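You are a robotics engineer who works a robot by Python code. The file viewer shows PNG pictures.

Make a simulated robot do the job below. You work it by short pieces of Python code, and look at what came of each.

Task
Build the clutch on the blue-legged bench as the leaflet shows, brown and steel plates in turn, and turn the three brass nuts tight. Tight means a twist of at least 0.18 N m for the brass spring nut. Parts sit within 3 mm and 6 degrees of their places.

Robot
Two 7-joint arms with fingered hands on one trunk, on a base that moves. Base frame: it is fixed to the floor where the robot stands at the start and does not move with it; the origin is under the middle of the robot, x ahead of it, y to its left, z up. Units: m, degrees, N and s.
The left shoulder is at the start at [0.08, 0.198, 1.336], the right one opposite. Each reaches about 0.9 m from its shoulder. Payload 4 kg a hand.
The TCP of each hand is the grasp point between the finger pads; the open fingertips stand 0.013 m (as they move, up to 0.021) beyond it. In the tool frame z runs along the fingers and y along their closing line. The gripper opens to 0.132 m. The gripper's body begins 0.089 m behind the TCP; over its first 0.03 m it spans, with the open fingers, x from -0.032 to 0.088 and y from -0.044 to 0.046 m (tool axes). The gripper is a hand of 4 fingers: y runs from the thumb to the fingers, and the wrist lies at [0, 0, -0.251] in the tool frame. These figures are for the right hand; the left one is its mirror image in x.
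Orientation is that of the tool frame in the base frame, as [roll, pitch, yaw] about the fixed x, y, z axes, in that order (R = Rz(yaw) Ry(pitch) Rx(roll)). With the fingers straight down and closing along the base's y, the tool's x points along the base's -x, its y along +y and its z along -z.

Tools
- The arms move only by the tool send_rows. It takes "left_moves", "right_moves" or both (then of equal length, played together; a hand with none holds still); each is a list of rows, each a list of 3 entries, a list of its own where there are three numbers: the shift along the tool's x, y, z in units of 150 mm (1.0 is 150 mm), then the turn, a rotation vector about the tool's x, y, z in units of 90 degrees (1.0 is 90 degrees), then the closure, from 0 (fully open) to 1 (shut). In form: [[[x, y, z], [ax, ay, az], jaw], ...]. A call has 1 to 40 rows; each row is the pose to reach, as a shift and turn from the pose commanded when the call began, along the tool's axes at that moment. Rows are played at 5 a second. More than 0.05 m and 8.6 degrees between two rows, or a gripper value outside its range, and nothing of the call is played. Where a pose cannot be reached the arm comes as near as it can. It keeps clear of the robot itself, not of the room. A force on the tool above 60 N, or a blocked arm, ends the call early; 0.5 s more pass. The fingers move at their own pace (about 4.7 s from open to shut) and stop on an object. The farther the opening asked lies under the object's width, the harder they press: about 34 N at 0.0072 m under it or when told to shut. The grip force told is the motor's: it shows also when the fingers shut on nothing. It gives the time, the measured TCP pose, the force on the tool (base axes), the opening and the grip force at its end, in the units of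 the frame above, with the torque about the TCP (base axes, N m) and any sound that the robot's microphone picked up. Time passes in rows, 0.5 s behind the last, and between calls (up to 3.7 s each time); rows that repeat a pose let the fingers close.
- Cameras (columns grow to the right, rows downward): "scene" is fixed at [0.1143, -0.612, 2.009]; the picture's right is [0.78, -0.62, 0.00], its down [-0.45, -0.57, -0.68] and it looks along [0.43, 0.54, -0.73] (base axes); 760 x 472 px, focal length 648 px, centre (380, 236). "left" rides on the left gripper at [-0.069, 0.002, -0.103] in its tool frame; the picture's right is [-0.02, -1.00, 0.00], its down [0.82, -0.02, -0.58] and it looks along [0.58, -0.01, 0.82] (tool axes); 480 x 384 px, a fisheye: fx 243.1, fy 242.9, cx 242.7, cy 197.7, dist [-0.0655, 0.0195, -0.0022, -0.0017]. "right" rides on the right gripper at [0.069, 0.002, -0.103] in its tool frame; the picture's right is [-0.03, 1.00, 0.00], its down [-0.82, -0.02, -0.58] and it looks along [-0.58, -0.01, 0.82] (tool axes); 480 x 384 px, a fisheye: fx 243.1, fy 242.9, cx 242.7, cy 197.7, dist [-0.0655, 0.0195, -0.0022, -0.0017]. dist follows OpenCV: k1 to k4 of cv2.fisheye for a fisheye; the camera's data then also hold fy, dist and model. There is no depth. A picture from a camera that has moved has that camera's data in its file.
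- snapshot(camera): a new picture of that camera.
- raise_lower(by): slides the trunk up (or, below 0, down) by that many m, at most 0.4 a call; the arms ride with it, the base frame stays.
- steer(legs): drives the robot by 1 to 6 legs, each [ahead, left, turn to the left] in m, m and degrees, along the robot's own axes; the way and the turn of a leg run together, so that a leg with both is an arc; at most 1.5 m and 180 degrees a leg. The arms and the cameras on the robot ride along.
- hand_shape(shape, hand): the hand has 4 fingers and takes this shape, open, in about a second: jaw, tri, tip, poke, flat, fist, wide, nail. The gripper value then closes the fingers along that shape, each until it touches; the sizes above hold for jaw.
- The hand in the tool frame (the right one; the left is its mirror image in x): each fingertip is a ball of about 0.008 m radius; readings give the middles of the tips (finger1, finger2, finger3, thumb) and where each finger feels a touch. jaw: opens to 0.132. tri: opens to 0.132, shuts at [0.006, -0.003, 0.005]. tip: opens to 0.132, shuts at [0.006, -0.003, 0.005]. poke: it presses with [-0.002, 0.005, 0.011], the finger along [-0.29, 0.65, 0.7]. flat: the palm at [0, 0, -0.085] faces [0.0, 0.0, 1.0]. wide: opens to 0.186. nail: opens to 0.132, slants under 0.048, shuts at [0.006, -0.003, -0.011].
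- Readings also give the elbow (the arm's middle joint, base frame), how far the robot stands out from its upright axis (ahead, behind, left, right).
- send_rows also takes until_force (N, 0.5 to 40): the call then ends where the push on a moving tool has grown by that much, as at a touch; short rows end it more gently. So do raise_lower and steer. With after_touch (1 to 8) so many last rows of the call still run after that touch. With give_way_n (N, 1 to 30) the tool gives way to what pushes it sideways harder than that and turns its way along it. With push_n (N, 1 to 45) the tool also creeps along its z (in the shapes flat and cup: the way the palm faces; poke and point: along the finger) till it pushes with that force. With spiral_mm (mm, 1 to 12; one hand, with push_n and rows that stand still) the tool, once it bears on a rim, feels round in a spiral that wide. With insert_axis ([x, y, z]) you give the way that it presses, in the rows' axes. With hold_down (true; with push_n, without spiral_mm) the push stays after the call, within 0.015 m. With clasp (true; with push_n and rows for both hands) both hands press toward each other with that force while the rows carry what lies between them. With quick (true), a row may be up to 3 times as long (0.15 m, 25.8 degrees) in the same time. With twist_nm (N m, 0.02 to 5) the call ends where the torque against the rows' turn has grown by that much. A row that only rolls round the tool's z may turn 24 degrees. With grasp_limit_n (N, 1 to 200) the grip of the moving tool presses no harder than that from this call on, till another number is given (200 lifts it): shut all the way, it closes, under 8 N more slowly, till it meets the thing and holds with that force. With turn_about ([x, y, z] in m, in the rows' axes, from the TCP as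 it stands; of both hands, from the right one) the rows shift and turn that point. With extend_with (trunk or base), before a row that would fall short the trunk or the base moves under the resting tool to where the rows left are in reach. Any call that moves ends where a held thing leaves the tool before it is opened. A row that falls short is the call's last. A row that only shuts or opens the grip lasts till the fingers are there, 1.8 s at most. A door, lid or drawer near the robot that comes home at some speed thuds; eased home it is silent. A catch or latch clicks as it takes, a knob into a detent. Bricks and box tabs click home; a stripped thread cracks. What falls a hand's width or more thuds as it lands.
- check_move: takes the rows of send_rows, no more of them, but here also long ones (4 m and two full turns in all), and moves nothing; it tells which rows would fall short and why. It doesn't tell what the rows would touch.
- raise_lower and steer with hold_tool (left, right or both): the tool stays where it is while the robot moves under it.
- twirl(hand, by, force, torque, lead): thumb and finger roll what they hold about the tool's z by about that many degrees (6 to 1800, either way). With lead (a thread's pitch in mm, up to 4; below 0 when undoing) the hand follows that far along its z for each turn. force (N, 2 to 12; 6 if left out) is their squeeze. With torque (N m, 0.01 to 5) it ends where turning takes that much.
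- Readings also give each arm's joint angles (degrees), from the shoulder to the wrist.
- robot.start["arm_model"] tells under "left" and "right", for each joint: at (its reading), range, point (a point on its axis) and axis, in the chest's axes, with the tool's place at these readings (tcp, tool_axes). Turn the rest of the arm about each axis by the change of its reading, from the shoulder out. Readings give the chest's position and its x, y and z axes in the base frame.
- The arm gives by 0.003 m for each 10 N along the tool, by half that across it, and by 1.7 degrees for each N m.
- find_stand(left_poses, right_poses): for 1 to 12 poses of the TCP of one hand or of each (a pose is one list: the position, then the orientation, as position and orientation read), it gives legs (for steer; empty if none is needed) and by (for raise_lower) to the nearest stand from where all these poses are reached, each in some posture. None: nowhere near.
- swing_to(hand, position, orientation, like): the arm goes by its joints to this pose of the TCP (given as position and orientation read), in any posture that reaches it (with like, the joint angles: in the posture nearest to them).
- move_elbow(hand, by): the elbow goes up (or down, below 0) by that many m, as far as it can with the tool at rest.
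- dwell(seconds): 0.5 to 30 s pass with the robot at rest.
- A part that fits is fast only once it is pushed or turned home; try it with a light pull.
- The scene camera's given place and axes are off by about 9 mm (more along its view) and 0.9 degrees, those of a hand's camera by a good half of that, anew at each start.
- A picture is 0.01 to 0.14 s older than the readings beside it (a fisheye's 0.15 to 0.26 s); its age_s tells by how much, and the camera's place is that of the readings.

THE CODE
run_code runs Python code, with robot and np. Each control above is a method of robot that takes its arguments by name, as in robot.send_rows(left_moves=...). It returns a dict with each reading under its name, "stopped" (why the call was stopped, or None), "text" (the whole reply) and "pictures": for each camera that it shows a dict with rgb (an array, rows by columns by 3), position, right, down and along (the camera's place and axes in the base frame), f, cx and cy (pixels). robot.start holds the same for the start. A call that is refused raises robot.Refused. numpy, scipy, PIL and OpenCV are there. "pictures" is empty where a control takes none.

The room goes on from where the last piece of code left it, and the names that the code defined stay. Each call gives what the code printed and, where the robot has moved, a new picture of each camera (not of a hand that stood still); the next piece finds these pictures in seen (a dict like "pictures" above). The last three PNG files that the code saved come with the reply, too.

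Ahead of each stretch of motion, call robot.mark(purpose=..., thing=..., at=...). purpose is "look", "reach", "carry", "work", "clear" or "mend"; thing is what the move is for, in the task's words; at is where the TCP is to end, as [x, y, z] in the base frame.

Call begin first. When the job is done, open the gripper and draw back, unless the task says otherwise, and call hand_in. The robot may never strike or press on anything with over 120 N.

Request:
begin()

```text
The code runs in /workdir/runs/start0.
time_s: 0.0
left_position: [0.4352, 0.3032, 0.9863]
left_orientation: [179.9, 0.1, 180.0]
left_ft_force: [-0.9, 0.0, -0.6]
left_ft_torque: [-0.01, 0.0, 0.03]
left_finger_gap: 0.1319
left_gripper_force: 0.1
left_shape: jaw
left_fingertips: [[-0.0182, 0.074, 0.0047], [0.0184, 0.0741, 0.0045], [0.0178, -0.0736, 0.0048], [-0.0177, -0.0736, 0.005]]
left_joint angles: [16.5, -31.1, 91.0, 55.7, 65.9, -154.9, 139.4]
left_elbow: [0.1539, 0.2194, 1.1383]
right_position: [0.3745, -0.1008, 0.987]
right_orientation: [-180.0, 0.0, 179.9]
right_ft_force: [-0.1, 0.1, -0.4]
right_ft_torque: [0.0, 0.01, -0.01]
right_finger_gap: 0.1318
right_gripper_force: 0.1
right_shape: jaw
right_fingertips: [[0.0178, 0.074, 0.0054], [-0.0179, 0.0744, 0.0056], [-0.0179, -0.0733, 0.0054], [0.0184, -0.0736, 0.0051]]
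right_joint angles: [-18.2, -46.2, 91.2, 73.0, 105.8, 163.9, 34.0]
right_elbow: [0.1027, -0.1903, 1.1241]
trunk travel left (down, up): [-0.746, 0.094]
robot x, y, heading: [0.0017, -0.0011, -0.1]
stands out: [0.529, 0.275, 0.387, 0.305]
chest position: [0.0032, 0.0002, 1.3375]
chest axes: [[1.0, 0.0, -0.0013], [0.0, 1.0, -0.0004], [0.0013, 0.0004, 1.0]]
at 0 s; pictures: scene, right, left
```

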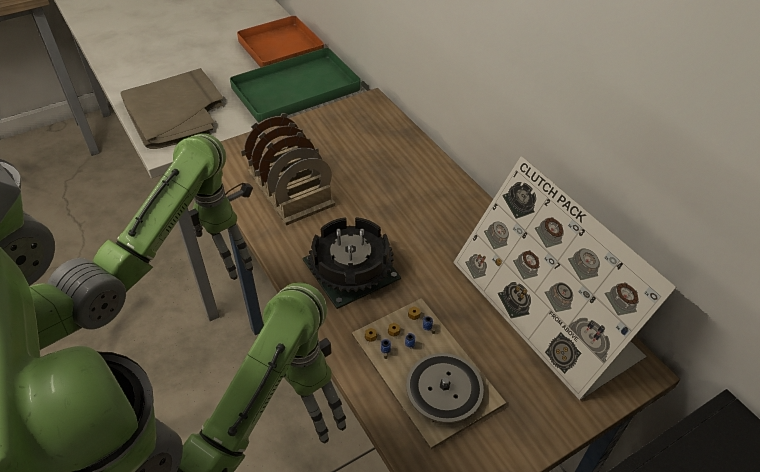

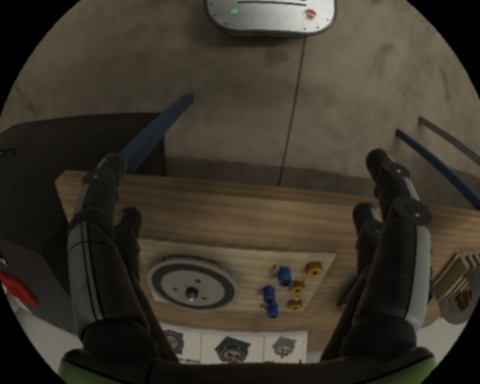

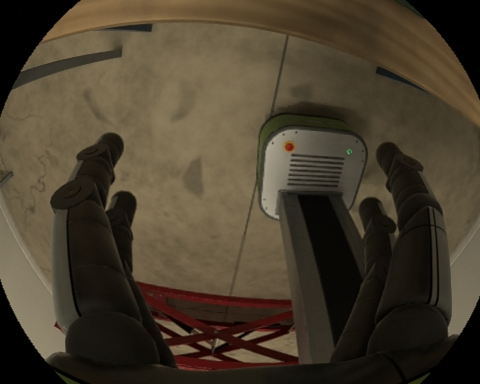

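```python
from PIL import Image
import cv2, json
S=robot.start
print(S.keys())
for k,v in S['pictures'].items():
    print(k,{a:(b if a!='rgb' else b.shape) for a,b in v.items()})
def crop(p,box,s,name):
    im=Image.fromarray(p['rgb'] if isinstance(p,dict) else p).crop(box)
    im=im.resize((int(im.width*s),int(im.height*s)),Image.LANCZOS); im.save(name)
sc=S['pictures']['scene']
crop(sc,(445,145,685,405),5,'a.png')
crop(sc,(230,100,420,320),5,'b.png')
crop(sc,(340,285,520,455),6,'c.png')
print(S['arm_model'])
```

```text
dict_keys(['stopped', 'text', 'time_s', 'left_position', 'left_orientation', 'left_ft_force', 'left_ft_torque', 'left_finger_gap', 'left_gripper_force', 'left_shape', 'left_fingertips', 'left_joint angles', 'left_elbow', 'right_position', 'right_orientation', 'right_ft_force', 'right_ft_torque', 'right_finger_gap', 'right_gripper_force', 'right_shape', 'right_fingertips', 'right_joint angles', 'right_elbow', 'trunk travel left (down, up)', 'robot x, y, heading', 'stands out', 'chest position', 'chest axes', 'pictures', 'arm_model'])
scene {'position': array([ 0.1143, -0.612 ,  2.009 ]), 'right': array([ 0.7825, -0.6227,  0.    ]), 'down': array([-0.4543, -0.5708, -0.684 ]), 'along': array([ 0.4259,  0.5352, -0.7295]), 'f': 648.4, 'cx': 380.0, 'cy': 236.0, 'age_s': 0.035, 'rgb': (472, 760, 3)}
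right {'position': array([ 0.3067, -0.0973,  1.0898]), 'right': array([0.0241, 0.9997, 0.001 ]), 'down': array([ 0.8168, -0.0202,  0.5766]), 'along': array([ 0.5764, -0.0131, -0.8171]), 'f': 243.1, 'cx': 242.7, 'cy': 197.7, 'fy': 242.9, 'dist': array([-0.0655,  0.0195, -0.0022, -0.0017]), 'model': 'fisheye', 'age_s': 0.192, 'rgb': (384, 480, 3)}
left {'position': array([0.5052, 0.3041, 1.0891]), 'right': array([ 0.0248, -0.9997, -0.0028]), 'down': array([-0.8169, -0.0219,  0.5763]), 'along': array([-0.5762, -0.012 , -0.8172]), 'f': 243.1, 'cx': 242.7, 'cy': 197.7, 'fy': 242.9, 'dist': array([-0.0655,  0.0195, -0.0022, -0.0017]), 'model': 'fisheye', 'age_s': 0.207, 'rgb': (384, 480, 3)}
{'left': {'at': [16.55, -31.08, 90.97, 55.71, 65.92, -154.94, 139.41], 'range': [[-107.0, 107.0], [-66.0, 124.0], [-26.0, 95.0], [2.0, 147.0], [-164.0, 164.0], [-164.0, 164.0], [-172.0, 172.0]], 'point': [[0.0781, 0.197, 0.1004], [0.0783, 0.1971, 0.0003], [-0.0047, 0.1724, -0.1436], [0.152, 0.219, -0.1965], [0.2513, 0.2485, -0.1867], [0.4306, 0.3017, -0.0968], [0.4308, 0.3019, -0.1668]], 'axis': [[-0.0013, -0.0004, 1.0], [0.2848, -0.9586, 0.0], [0.2848, -0.9586, 0.0], [0.2848, -0.9586, 0.0], [-0.8639, -0.2567, -0.4333], [-0.6598, -0.5646, 0.4958], [-0.0039, -0.0032, 1.0]], 'slides': [False, False, False, False, False, False, False], 'tcp': [0.4315, 0.3025, -0.3481], 'tool_axes': [[-1.0, 0.0006, -0.0039], [0.0006, 1.0, 0.0032], [0.0039, 0.0032, -1.0]]}, 'right': {'at': [-18.2, -46.16, 91.23, 73.01, 105.82, 163.87, 34.03], 'range': [[-107.0, 107.0], [-66.0, 124.0], [-26.0, 95.0], [2.0, 147.0], [-164.0, 164.0], [-164.0, 164.0], [-172.0, 172.0]], 'point': [[0.0781, -0.198, 0.1002], [0.0783, -0.198, 0.0002], [-0.0367, -0.2358, -0.1163], [0.1006, -0.1907, -0.2092], [0.1985, -0.1585, -0.1949], [0.3723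, -0.1013, -0.097], [0.3724, -0.1013, -0.167]], 'axis': [[0.0013, 0.0004, -1.0], [0.3123, -0.95, 0.0001], [0.3123, -0.95, 0.0001], [0.3123, -0.95, 0.0001], [0.8375, 0.2754, 0.4719], [0.7187, 0.4847, -0.4985], [0.0019, 0.0006, -1.0]], 'slides': [False, False, False, False, False, False, False], 'tcp': [0.3728, -0.1012, -0.3483], 'tool_axes': [[-1.0, 0.0001, -0.0019], [0.0001, 1.0, 0.0006], [0.0019, 0.0006, -1.0]]}}
at 0 s; pictures: a.png, b.png, c.png
```

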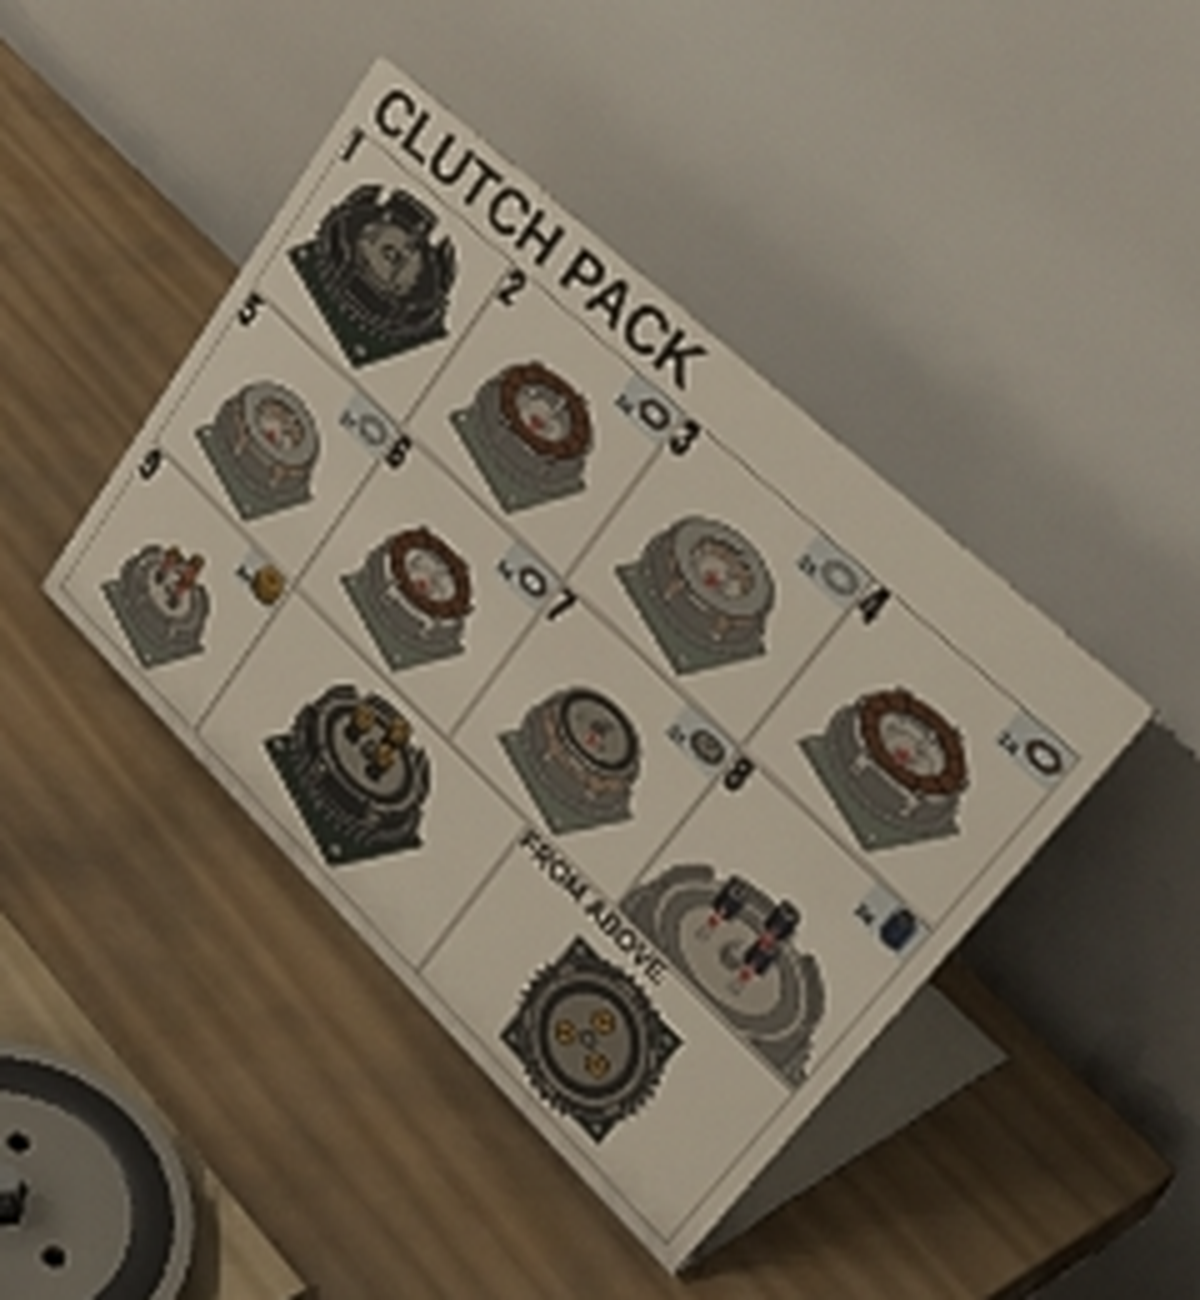

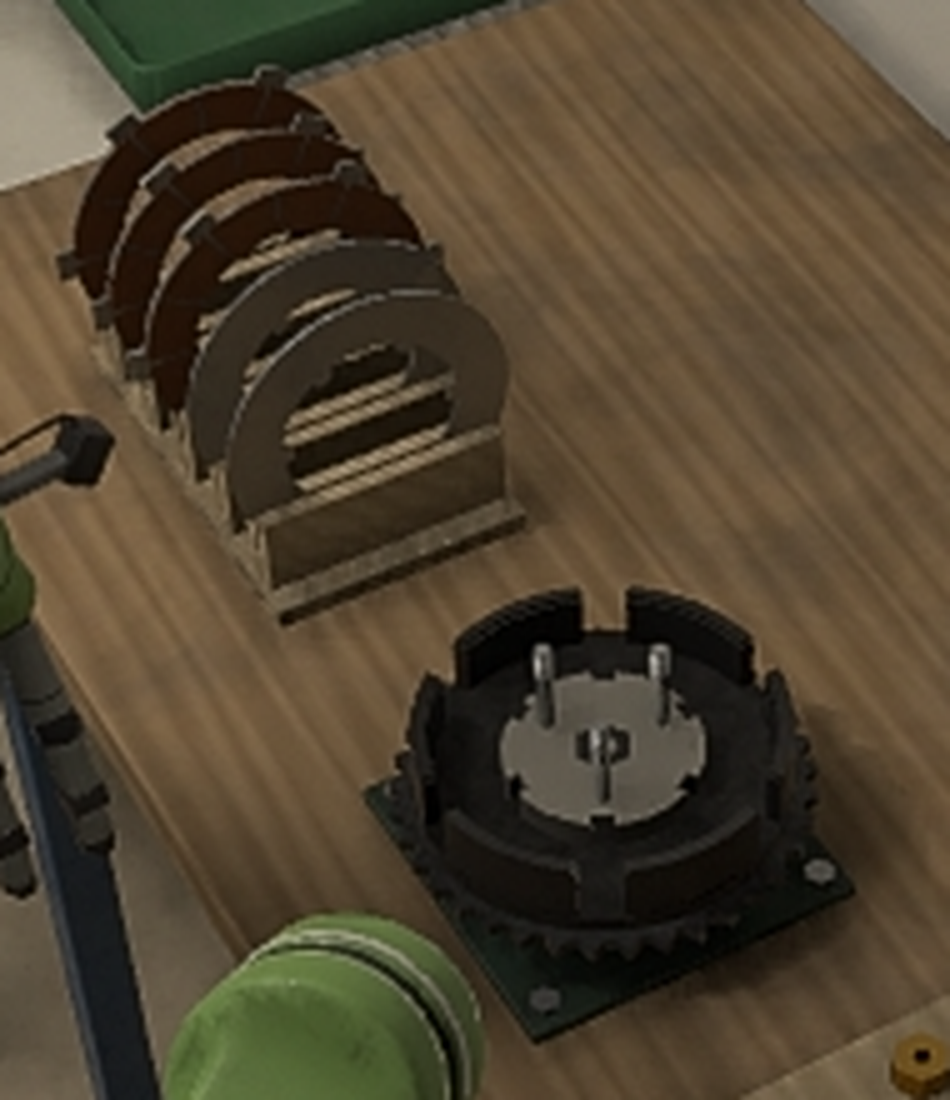

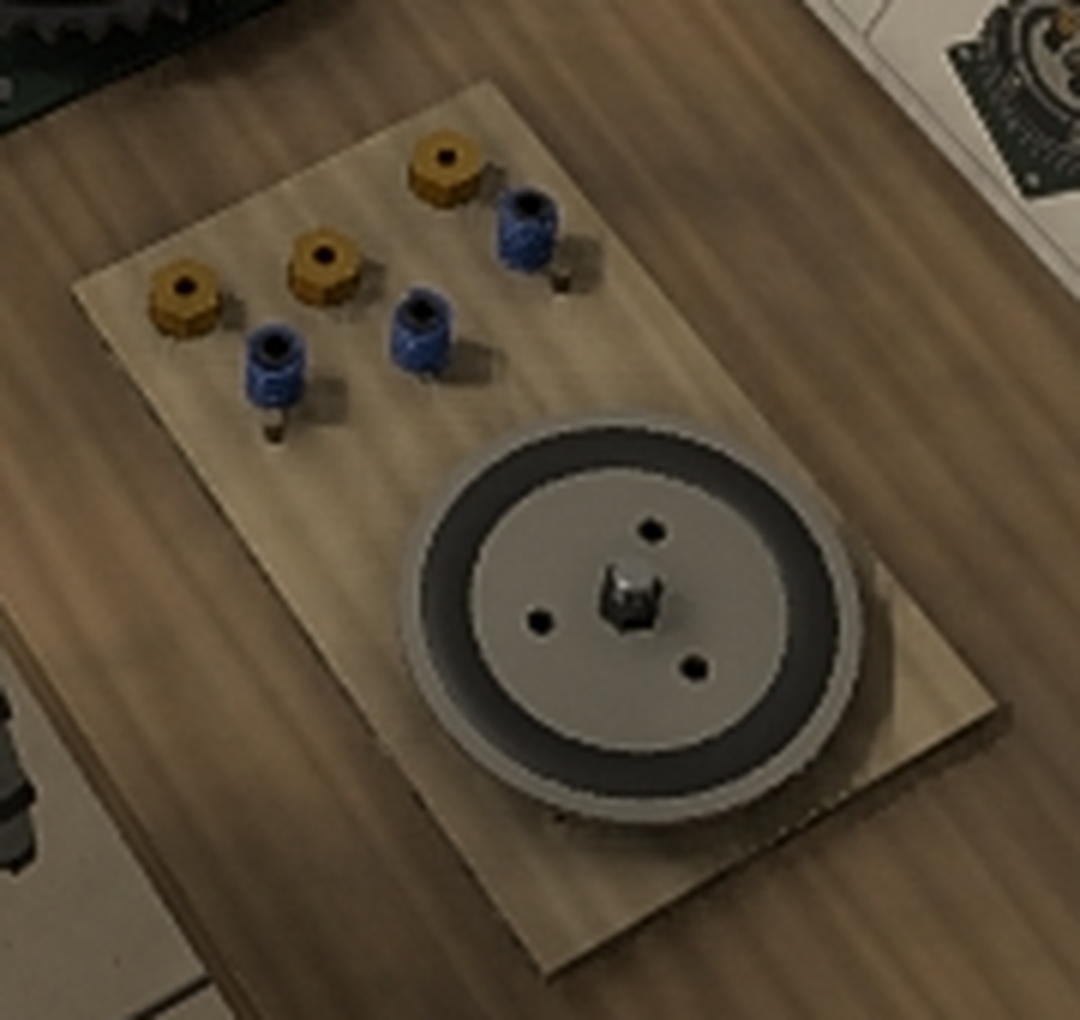

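```python
def avg(cam,n=8):
    ps=[robot.snapshot(camera=cam)['pictures'][cam] for i in range(n)]
    p=dict(ps[-1]); p['f32']=np.mean([q['rgb'].astype(np.float32) for q in ps],0); p['rgb']=np.clip(p['f32']+.5,0,255).astype(np.uint8)
    p['sd']=np.std([q['rgb'].astype(np.float32) for q in ps],0).mean()
    return p
sc0=avg('scene',8); r0=avg('right',8); l0=avg('left',2)
print(sc0['sd'],r0['sd'])
r=robot.snapshot(camera='scene'); print(r['text'])
def crop(p,box,s,name,g=0.7,grid=0):
    a=p['rgb'] if isinstance(p,dict) else p
    a=(255*(a/255.)**g).astype(np.uint8)
    im=Image.fromarray(a).crop(box)
    im=im.resize((int(im.width*s),int(im.height*s)),Image.BICUBIC)
    a=np.array(im)
    if grid:
        for x in range((box[0]//grid+1)*grid,box[2],grid):
            X=int((x-box[0]+.5)*s); cv2.line(a,(X,0),(X,8),(255,255,0),1); cv2.putText(a,str(x),(X-12,20),0,0.4,(255,255,0),1)
        for y in range((box[1]//grid+1)*grid,box[3],grid):
            Y=int((y-box[1]+.5)*s); cv2.line(a,(0,Y),(8,Y),(255,255,0),1); cv2.putText(a,str(y),(10,Y+4),0,0.4,(255,255,0),1)
    Image.fromarray(a).save(name)
crop(sc0,(235,105,345,230),9,'a.png',grid=10)
crop(sc0,(295,210,410,315),10,'b.png',0.5,grid=10)
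crop(r0,(120,220,480,384),4,'c.png',grid=20)
```

```text
0.69904685 2.2114322
taken
at 0 s; pictures: a.png, b.png, c.png
```

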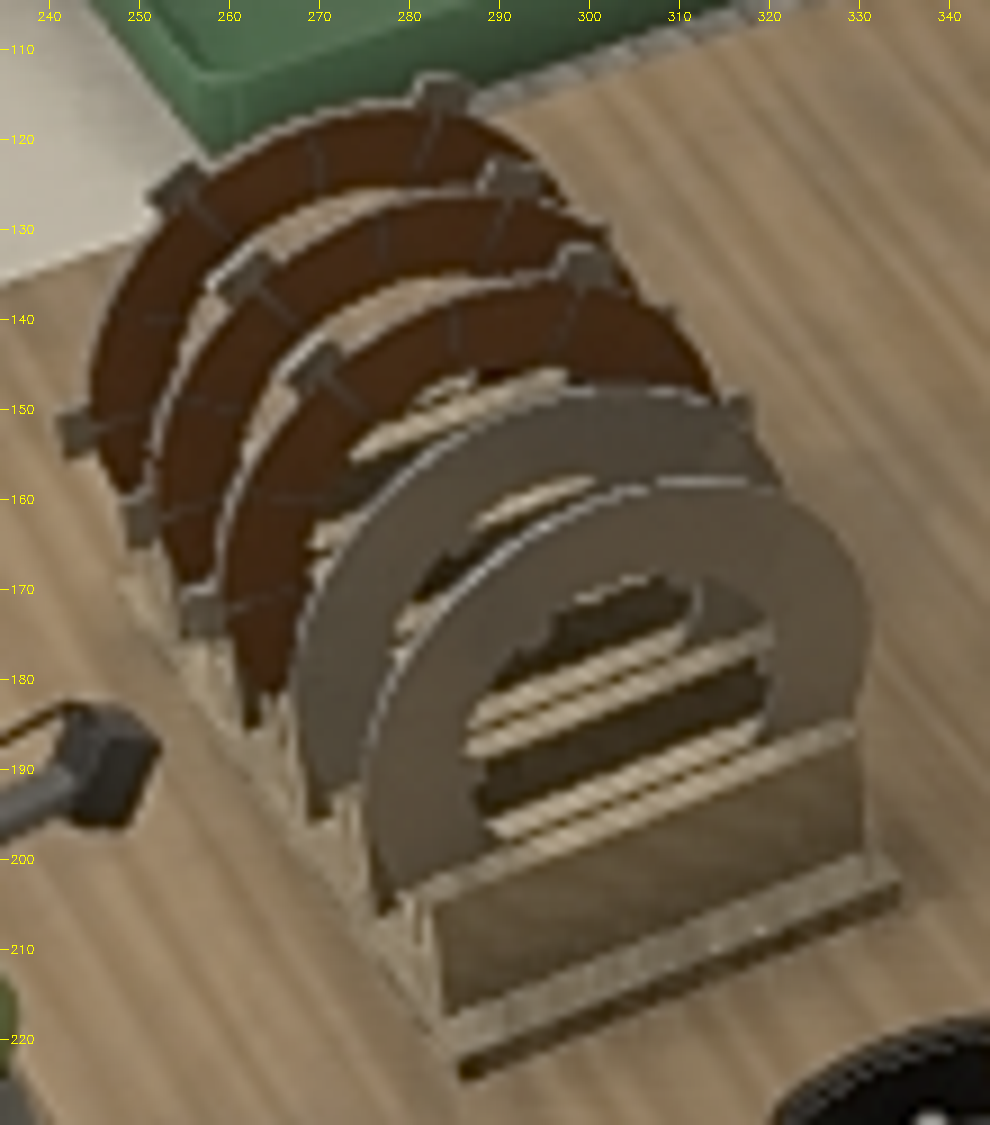

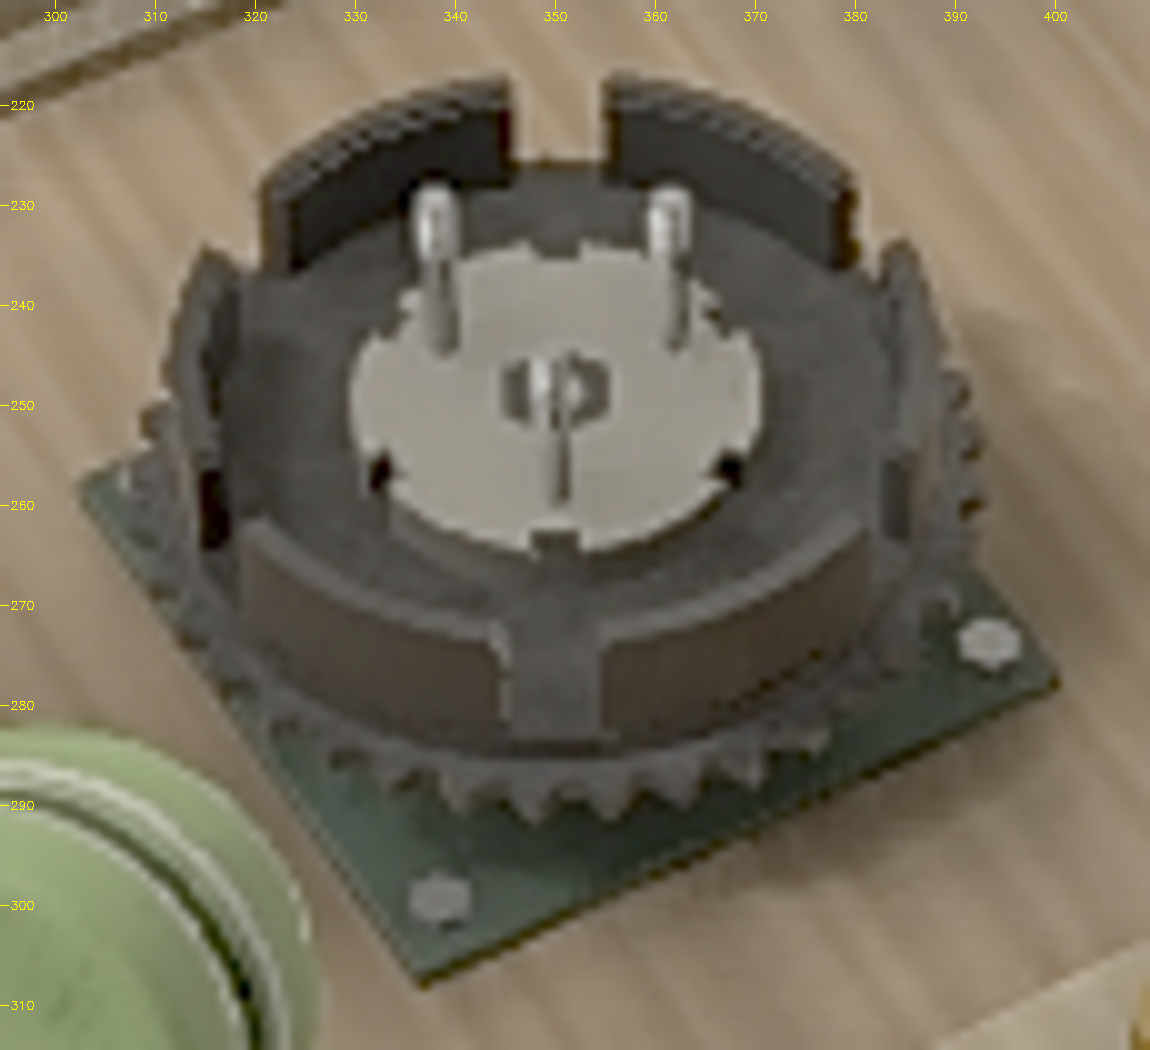

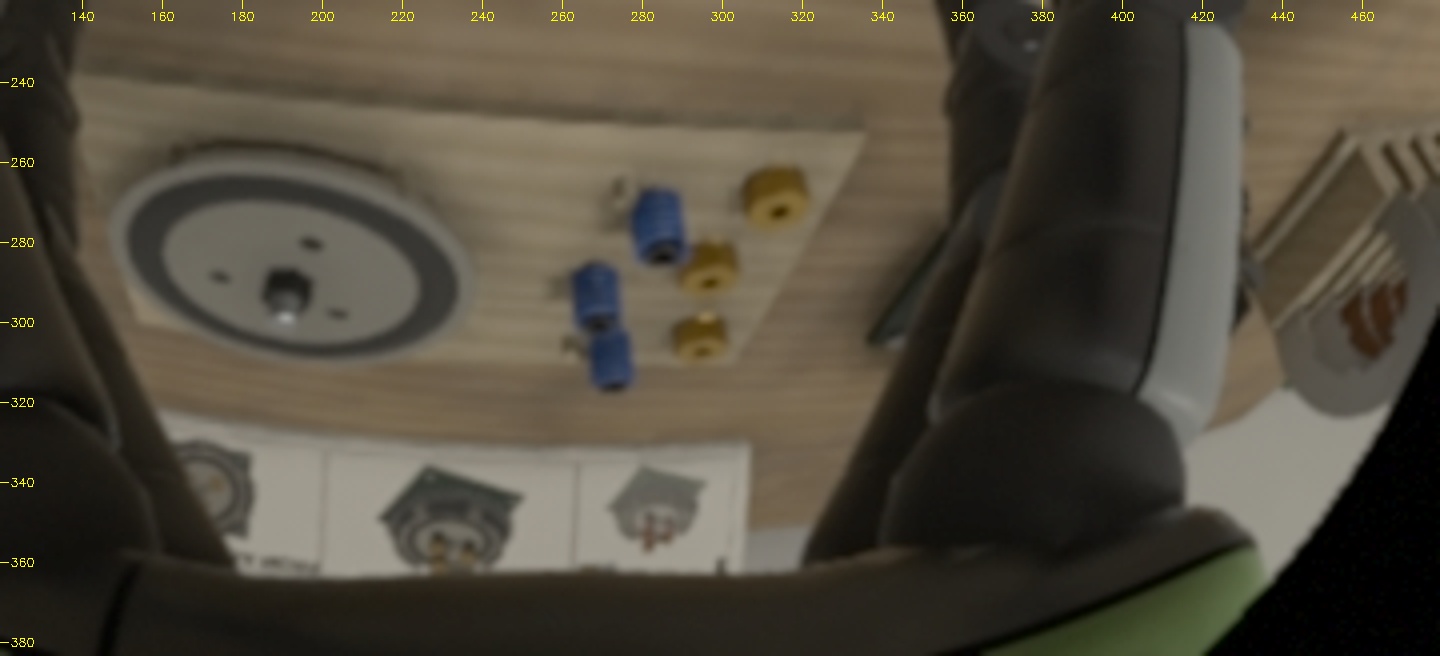

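```python
from scipy.spatial.transform import Rotation as Rot
from scipy.optimize import least_squares
np.set_printoptions(precision=4,suppress=True,linewidth=150)
def camR(p):
    R=np.array([p['right'],p['down'],p['along']]).T
    u,s,vt=np.linalg.svd(R); return u@vt
def ray(p,uv):
    uv=np.atleast_2d(np.array(uv,float))
    if p.get('model')=='fisheye':
        x=(uv[:,0]-p['cx'])/p['f']; y=(uv[:,1]-p['cy'])/p['fy']
        td=np.hypot(x,y)+1e-12; k=p['dist']; t=td.copy()
        for i in range(20):
            t=td/(1+k[0]*t**2+k[1]*t**4+k[2]*t**6+k[3]*t**8)
        d=np.c_[np.sin(t)*x/td,np.sin(t)*y/td,np.cos(t)]
    else:
        d=np.c_[(uv[:,0]-p['cx'])/p['f'],(uv[:,1]-p['cy'])/p['f'],np.ones(len(uv))]
        d/=np.linalg.norm(d,axis=1)[:,None]
    return d@camR(p).T
def proj(p,X):
    X=np.atleast_2d(np.array(X,float)); c=(X-p['position'])@camR(p)
    if p.get('model')=='fisheye':
        r=np.hypot(c[:,0],c[:,1])+1e-12; t=np.arctan2(r,c[:,2]); k=p['dist']
        td=t*(1+k[0]*t**2+k[1]*t**4+k[2]*t**6+k[3]*t**8)
        return np.c_[p['cx']+p['f']*td*c[:,0]/r,p['cy']+p['fy']*td*c[:,1]/r]
    return np.c_[p['cx']+p['f']*c[:,0]/c[:,2],p['cy']+p['f']*c[:,1]/c[:,2]]
def onz(p,uv,z):
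    d=ray(p,uv); t=(z-p['position'][2])/d[:,2]; return p['position']+d*t[:,None]
def tri(*obs):
    A=np.zeros((3,3));b=np.zeros(3);L=[]
    for p,uv in obs:
        d=ray(p,uv)[0]; M=np.eye(3)-np.outer(d,d); A+=M; b+=M@p['position']; L.append((M,p['position']))
    X=np.linalg.solve(A,b); return X,[round(float(np.linalg.norm(M@(X-o))*1000),1) for M,o in L]
def c2(x,y,box,s): return (box[0]+x/s-.5,box[1]+y/s-.5)
B=(340,285);B2=(120,220)
pairs={'nut1':((185,287),(779,211)),'nut2':((323,255),(710,282)),'nut3':((446,157),(702,351)),
'sp1':((276,346),(662,250)),'sp2':((421,309),(600,323)),'sp3':((529,205),(613,383)),
'h1':((540,621),(312,244)),'h2':((651,530),(338,314)),'h3':((694,667),(220,277)),'tray1':((72,288),(865,131)),'tray2':((487,79),(735,362)),'tray3':((997,706),(141,321))}
for k,(a,b) in pairs.items():
    print(k,tri((sc0,c2(*a,B,6)),(r0,c2(*b,B2,4))))
print('rack',tri((sc0,(285.5,222.5)),(r0,c2(1340,132,B2,4))))
print('base',tri((sc0,(400.3,277.3)),(r0,c2(870,342,B2,4))))
# fingertips in the scene picture
def Rof(o): return Rot.from_euler('xyz',o,degrees=True).as_matrix()
im=sc0['rgb'].copy()
for h in ('left','right'):
    T=np.array(S[h+'_fingertips'])@Rof(S[h+'_orientation']).T+S[h+'_position']
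    print(h,proj(sc0,T))
crop(sc0,(290,380,360,450),10,'a.png',grid=10)
crop(sc0,(200,220,270,290),10,'b.png',grid=10)
```

```text
nut1 (array([0.5789, 0.0009, 0.8927]), [4.0, 4.0])
nut2 (array([ 0.625 , -0.0176,  0.8916]), [3.8, 3.8])
nut3 (array([ 0.6868, -0.0113,  0.8899]), [3.8, 3.8])
sp1 (array([ 0.5834, -0.0426,  0.903 ]), [3.9, 3.9])
sp2 (array([ 0.6312, -0.0615,  0.9036]), [3.4, 3.4])
sp3 (array([ 0.6894, -0.0515,  0.9021]), [3.8, 3.8])
h1 (array([ 0.59  , -0.1682,  0.8918]), [0.5, 0.5])
h2 (array([ 0.6406, -0.166 ,  0.8917]), [0.8, 0.8])
h3 (array([ 0.6184, -0.2105,  0.8903]), [0.3, 0.3])
tray1 (array([0.5535, 0.0316, 0.8796]), [4.5, 4.5])
tray2 (array([0.7289, 0.0137, 0.8757]), [4.0, 4.0])
tray3 (array([ 0.6947, -0.2743,  0.8709]), [0.4, 0.4])
rack (array([0.638 , 0.4075, 0.8573]), [9.4, 9.4])
base (array([0.7341, 0.0884, 0.8711]), [4.4, 4.4])
left [[220.2642 228.6771]
 [205.2692 236.1855]
 [240.0591 277.3748]
 [255.0402 269.1742]]
right [[282.8895 379.7489]
 [299.3805 368.9287]
 [347.5652 428.0762]
 [330.2292 440.6704]]
at 0 s; pictures: a.png, b.png
```

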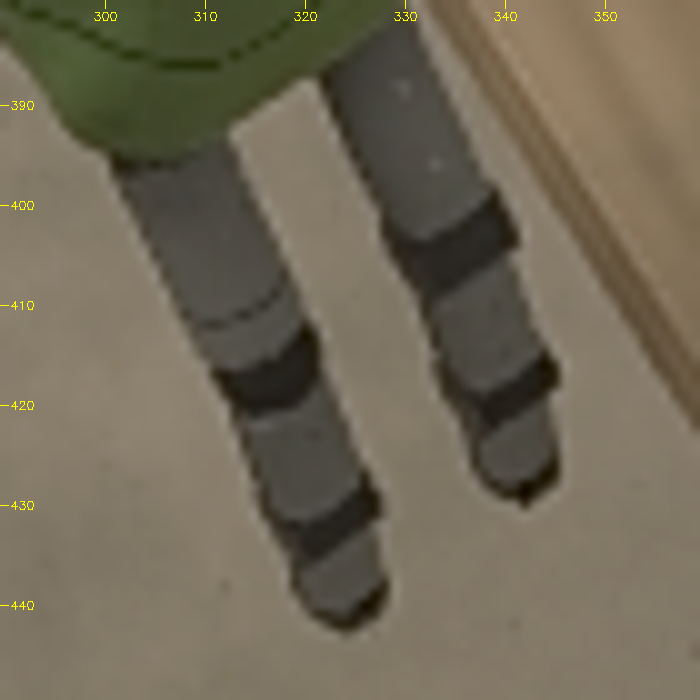

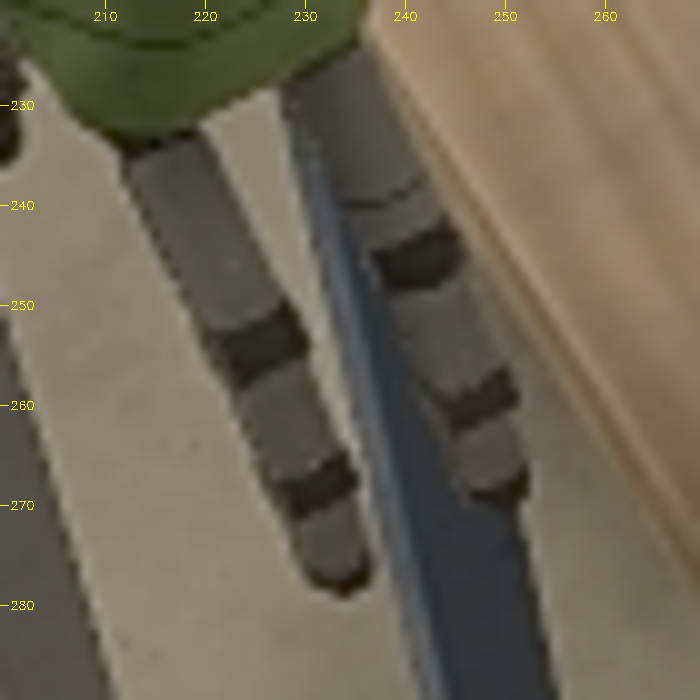

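```python
def adj(p,d):
    q=dict(p); R=camR(p); R2=R@Rot.from_rotvec(d[:3]).as_matrix()
    q['right'],q['down'],q['along']=R2.T; q['position']=np.array(p['position'])+R@np.array(d[3:6]); return q
tipsW={h:np.array(S[h+'_fingertips'])@Rof(S[h+'_orientation']).T+S[h+'_position'] for h in ('left','right')}
tipobs=[(tipsW['right'][2],(341.2,425.4)),(tipsW['right'][3],(323.6,438)),(tipsW['left'][2],(233,275.2)),(tipsW['left'][3],(248.3,266.8))]
def res(x):
    a=adj(sc0,x[:6]); b=adj(r0,x[6:12]); out=[]
    for X,uv in tipobs: out+=list((proj(a,X)[0]-uv)/0.7)
    for k,(u,v) in pairs.items():
        u=c2(*u,B,6);v=c2(*v,B2,4); X,_=tri((a,u),(b,v)); out+=list((proj(a,X)[0]-u)/.4)+list((proj(b,X)[0]-v)/.4)
    out+=list(x[:3]/0.01)+list(x[3:6]/0.007)+list(x[6:9]/0.006)+list(x[9:12]/0.004)
    return np.array(out)
sol=least_squares(res,np.zeros(12)); print(sol.x,sol.cost)
sc1=adj(sc0,sol.x[:6]); r1=adj(r0,sol.x[6:])
for k,(a,b) in pairs.items():
    print(k,tri((sc1,c2(*a,B,6)),(r1,c2(*b,B2,4))))
print('rack',tri((sc1,(285.5,222.5)),(r1,c2(1340,132,B2,4))))
print('base',tri((sc1,(400.3,277.3)),(r1,c2(870,342,B2,4))))
print(proj(r1,tipsW['right']),proj(r0,tipsW['right']))
crop(r0,(0,100,480,384),3,'a.png',0.5,grid=20)
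def ortho(p,cx,cy,z,half,res_,name=None,g=0.6,grid=0.02):
    n=int(2*half/res_); 
    # picture: up = +x, left = +y
    xs=cx+half-(np.arange(n)+.5)*res_; ys=cy+half-(np.arange(n)+.5)*res_
    X,Y=np.meshgrid(xs,ys,indexing='ij'); uv=proj(p,np.c_[X.ravel(),Y.ravel(),np.full(n*n,z)]).astype(np.float32)
    a=cv2.remap(p['rgb'],uv[:,0].reshape(n,n),uv[:,1].reshape(n,n),cv2.INTER_CUBIC)
    a=np.ascontiguousarray((255*(a/255.)**g).astype(np.uint8))
    if grid:
        for v in np.arange(np.ceil((cx-half)/grid)*grid,cx+half,grid):
            r=int((cx+half-v)/res_); cv2.line(a,(0,r),(8,r),(255,255,0),1); cv2.putText(a,'%.3f'%v,(10,r+4),0,0.4,(255,255,0),1)
        for v in np.arange(np.ceil((cy-half)/grid)*grid,cy+half,grid):
            c=int((cy+half-v)/res_); cv2.line(a,(c,0),(c,8),(255,255,0),1); cv2.putText(a,'%.3f'%v,(c-18,20),0,0.4,(255,255,0),1)
    if name: Image.fromarray(a).save(name)
    return a
_=ortho(sc1,0.7,0.15,0.865,0.55,0.001,'b.png',grid=0.1)
```

```text
[-0.0014  0.0088 -0.0004  0.0014  0.003   0.0007  0.0028 -0.0026  0.0034 -0.0003 -0.0028 -0.0011] 3.5165429081827235
nut1 (array([0.5944, 0.0023, 0.8752]), [0.2, 0.2])
nut2 (array([ 0.6403, -0.018 ,  0.876 ]), [0.0, 0.0])
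nut3 (array([ 0.7021, -0.0126,  0.8761]), [0.2, 0.2])
sp1 (array([ 0.5984, -0.0433,  0.8869]), [0.6, 0.6])
sp2 (array([ 0.6458, -0.0638,  0.8896]), [0.4, 0.4])
sp3 (array([ 0.7041, -0.0543,  0.8892]), [0.5, 0.5])
h1 (array([ 0.6025, -0.1743,  0.8783]), [0.1, 0.1])
h2 (array([ 0.6537, -0.1722,  0.8791]), [0.3, 0.3])
h3 (array([ 0.6301, -0.218 ,  0.8784]), [0.0, 0.0])
tray1 (array([0.5694, 0.0356, 0.8596]), [0.3, 0.3])
tray2 (array([0.7447, 0.0127, 0.8618]), [0.3, 0.3])
tray3 (array([ 0.7062, -0.2834,  0.8602]), [0.3, 0.3])
rack (array([0.6424, 0.4005, 0.8541]), [1.4, 1.4])
base (array([0.7493, 0.0889, 0.8577]), [1.0, 1.0])
[[373.2199 161.561 ]
 [359.7999 212.1806]
 [126.2763 217.3029]
 [108.6757 167.4527]] [[372.9236 156.1551]
 [359.5706 207.6007]
 [124.3677 212.0209]
 [107.1104 161.3065]]
at 0 s; pictures: a.png, b.png
```

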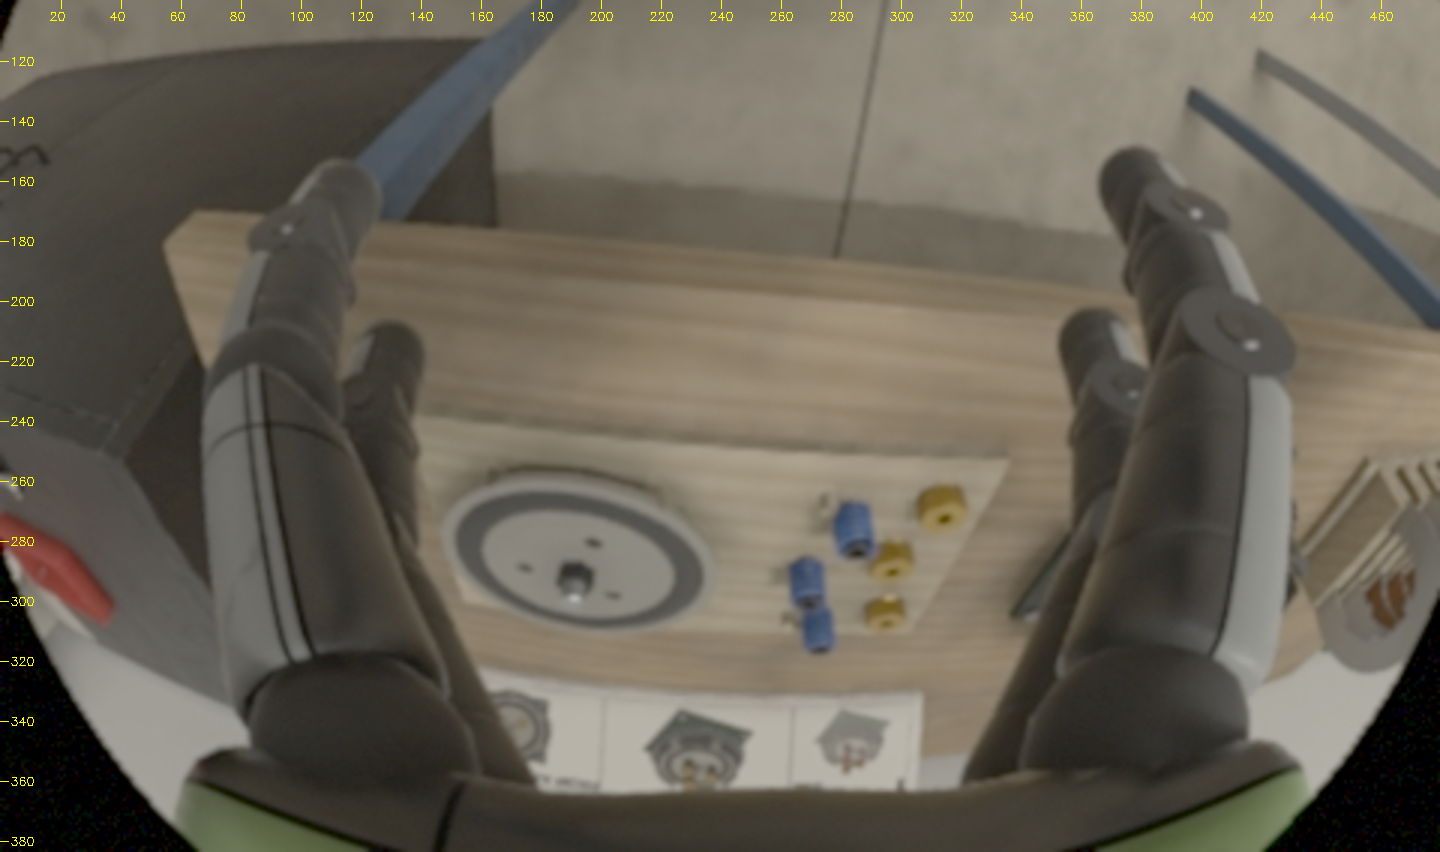

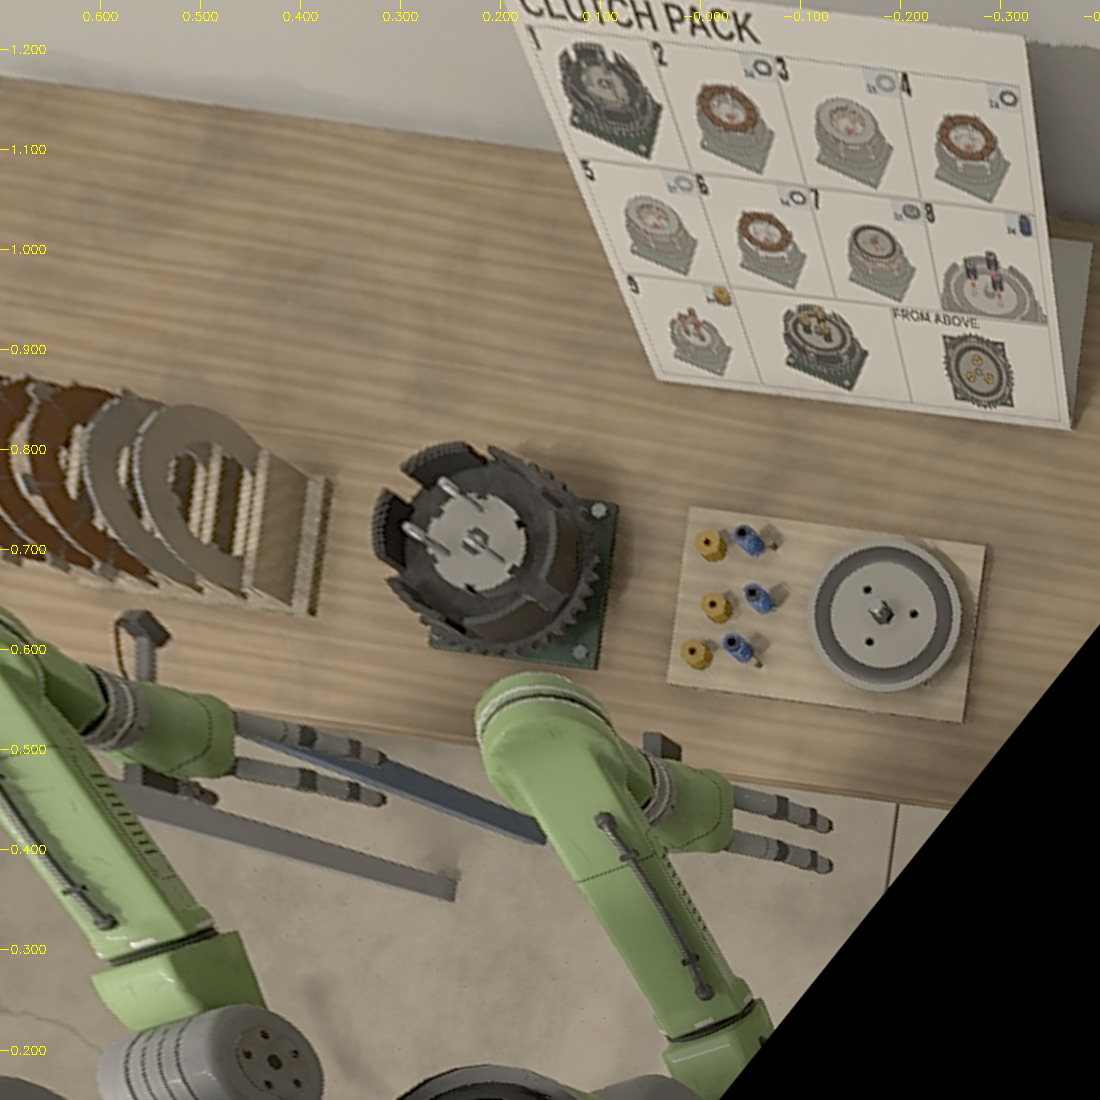

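```python
ZT=0.855
Bb=(295,210); Ba=(235,105)
cb=lambda x,y:c2(x,y,Bb,10)
ca=lambda x,y:c2(x,y,Ba,9)
print('base corners',onz(sc1,[cb(423,984),cb(1060,678),cb(78,484)],ZT+0.005))
print('bolts',onz(sc1,[cb(440,898),cb(989,641)],ZT+0.009))
for z in (0.89,0.90,0.91,0.92):
    P=onz(sc1,[cb(555,545),cb(728,468),cb(712,316),cb(555,250),cb(396,320),cb(380,472)],z); c=P.mean(0)
    print(z,'hub',c,np.linalg.norm(P-c,axis=1),np.degrees(np.arctan2(P[:,1]-c[1],P[:,0]-c[0])))
print('rack base',onz(sc1,[ca(462,1082),ca(900,897)],ZT))
def onplane(p,uv,o,n):
    d=ray(p,uv); t=((np.array(o)-p['position'])@n)/(d@n); return p['position']+d*t[:,None]
def planeview(p,o,u,v,hu,hv,res_,name=None,g=0.6,grid=0.02):
    nu=int(2*hu/res_);nv=int(2*hv/res_)
    us=-hu+(np.arange(nu)+.5)*res_; vs=hv-(np.arange(nv)+.5)*res_
    V,U=np.meshgrid(vs,us,indexing='ij'); X=np.array(o)+U.reshape(-1,1)*u+V.reshape(-1,1)*v
    uv=proj(p,X).astype(np.float32)
    a=cv2.remap(p['rgb'],uv[:,0].reshape(nv,nu),uv[:,1].reshape(nv,nu),cv2.INTER_CUBIC)
    a=np.ascontiguousarray((255*(a/255.)**g).astype(np.uint8))
    if grid:
        for t in np.arange(-int(hv/grid),int(hv/grid)+1)*grid:
            r=int((hv-t)/res_); cv2.line(a,(0,r),(8,r),(255,255,0),1); cv2.putText(a,'%.0f'%(t*1000),(10,r+4),0,0.4,(255,255,0),1)
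            for s in np.arange(-int(hu/grid),int(hu/grid)+1)*grid:
                cv2.circle(a,(int((hu+s)/res_),r),1,(0,255,255),-1)
        for t in np.arange(-int(hu/grid),int(hu/grid)+1)*grid:
            c=int((hu+t)/res_); cv2.line(a,(c,0),(c,8),(255,255,0),1); cv2.putText(a,'%.0f'%(t*1000),(c-10,20),0,0.4,(255,255,0),1)
    if name: Image.fromarray(a).save(name)
    return a
A=onz(sc1,[ca(462,1082),ca(900,897)],ZT); ru=(A[1]-A[0])/np.linalg.norm(A[1]-A[0]); rn=np.cross([0,0,1],ru); print(ru,rn,np.linalg.norm(A[1]-A[0]))
o=A.mean(0)+rn*0.02+[0,0,0.08]
_=planeview(sc1,o,ru,np.array([0,0,1.]),0.14,0.14,0.0003,'a.png')
o=A.mean(0)+rn*0.02+rn*0.18+[0,0,0.08]
_=planeview(sc1,o,ru,np.array([0,0,1.]),0.14,0.14,0.0003,'b.png')
_=planeview(sc1,[0.677,0.187,0.91],np.array([0,-1.,0]),np.array([1.,0,0]),0.12,0.12,0.00025,'c.png',0.5)
```

```text
base corners [[0.5832 0.1068 0.86  ]
 [0.7483 0.0861 0.86  ]
 [0.606  0.2745 0.86  ]]
bolts [[0.5984 0.1209 0.864 ]
 [0.7404 0.1022 0.864 ]]
0.89 hub [0.6949 0.2057 0.89  ] [0.0461 0.0464 0.0437 0.0456 0.0441 0.0461] [-126.8549  -68.085    -4.5392   52.7926  109.918   173.0557]
0.9 hub [0.6897 0.1984 0.9   ] [0.0457 0.046  0.0433 0.0452 0.0437 0.0457] [-126.8549  -68.085    -4.5392   52.7926  109.918   173.0557]
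0.91 hub [0.6845 0.191  0.91  ] [0.0453 0.0455 0.0429 0.0448 0.0433 0.0452] [-126.8549  -68.085    -4.5392   52.7926  109.918   173.0557]
0.92 hub [0.6793 0.1837 0.92  ] [0.0449 0.0451 0.0425 0.0444 0.043  0.0448] [-126.8549  -68.085    -4.5392   52.7926  109.918   173.0557]
rack base [[0.6375 0.3938 0.855 ]
 [0.7745 0.3781 0.855 ]]
[ 0.9934 -0.1144  0.    ] [ 0.1144  0.9934 -0.    ] 0.1378441384324369
at 0 s; pictures: a.png, b.png, c.png
```

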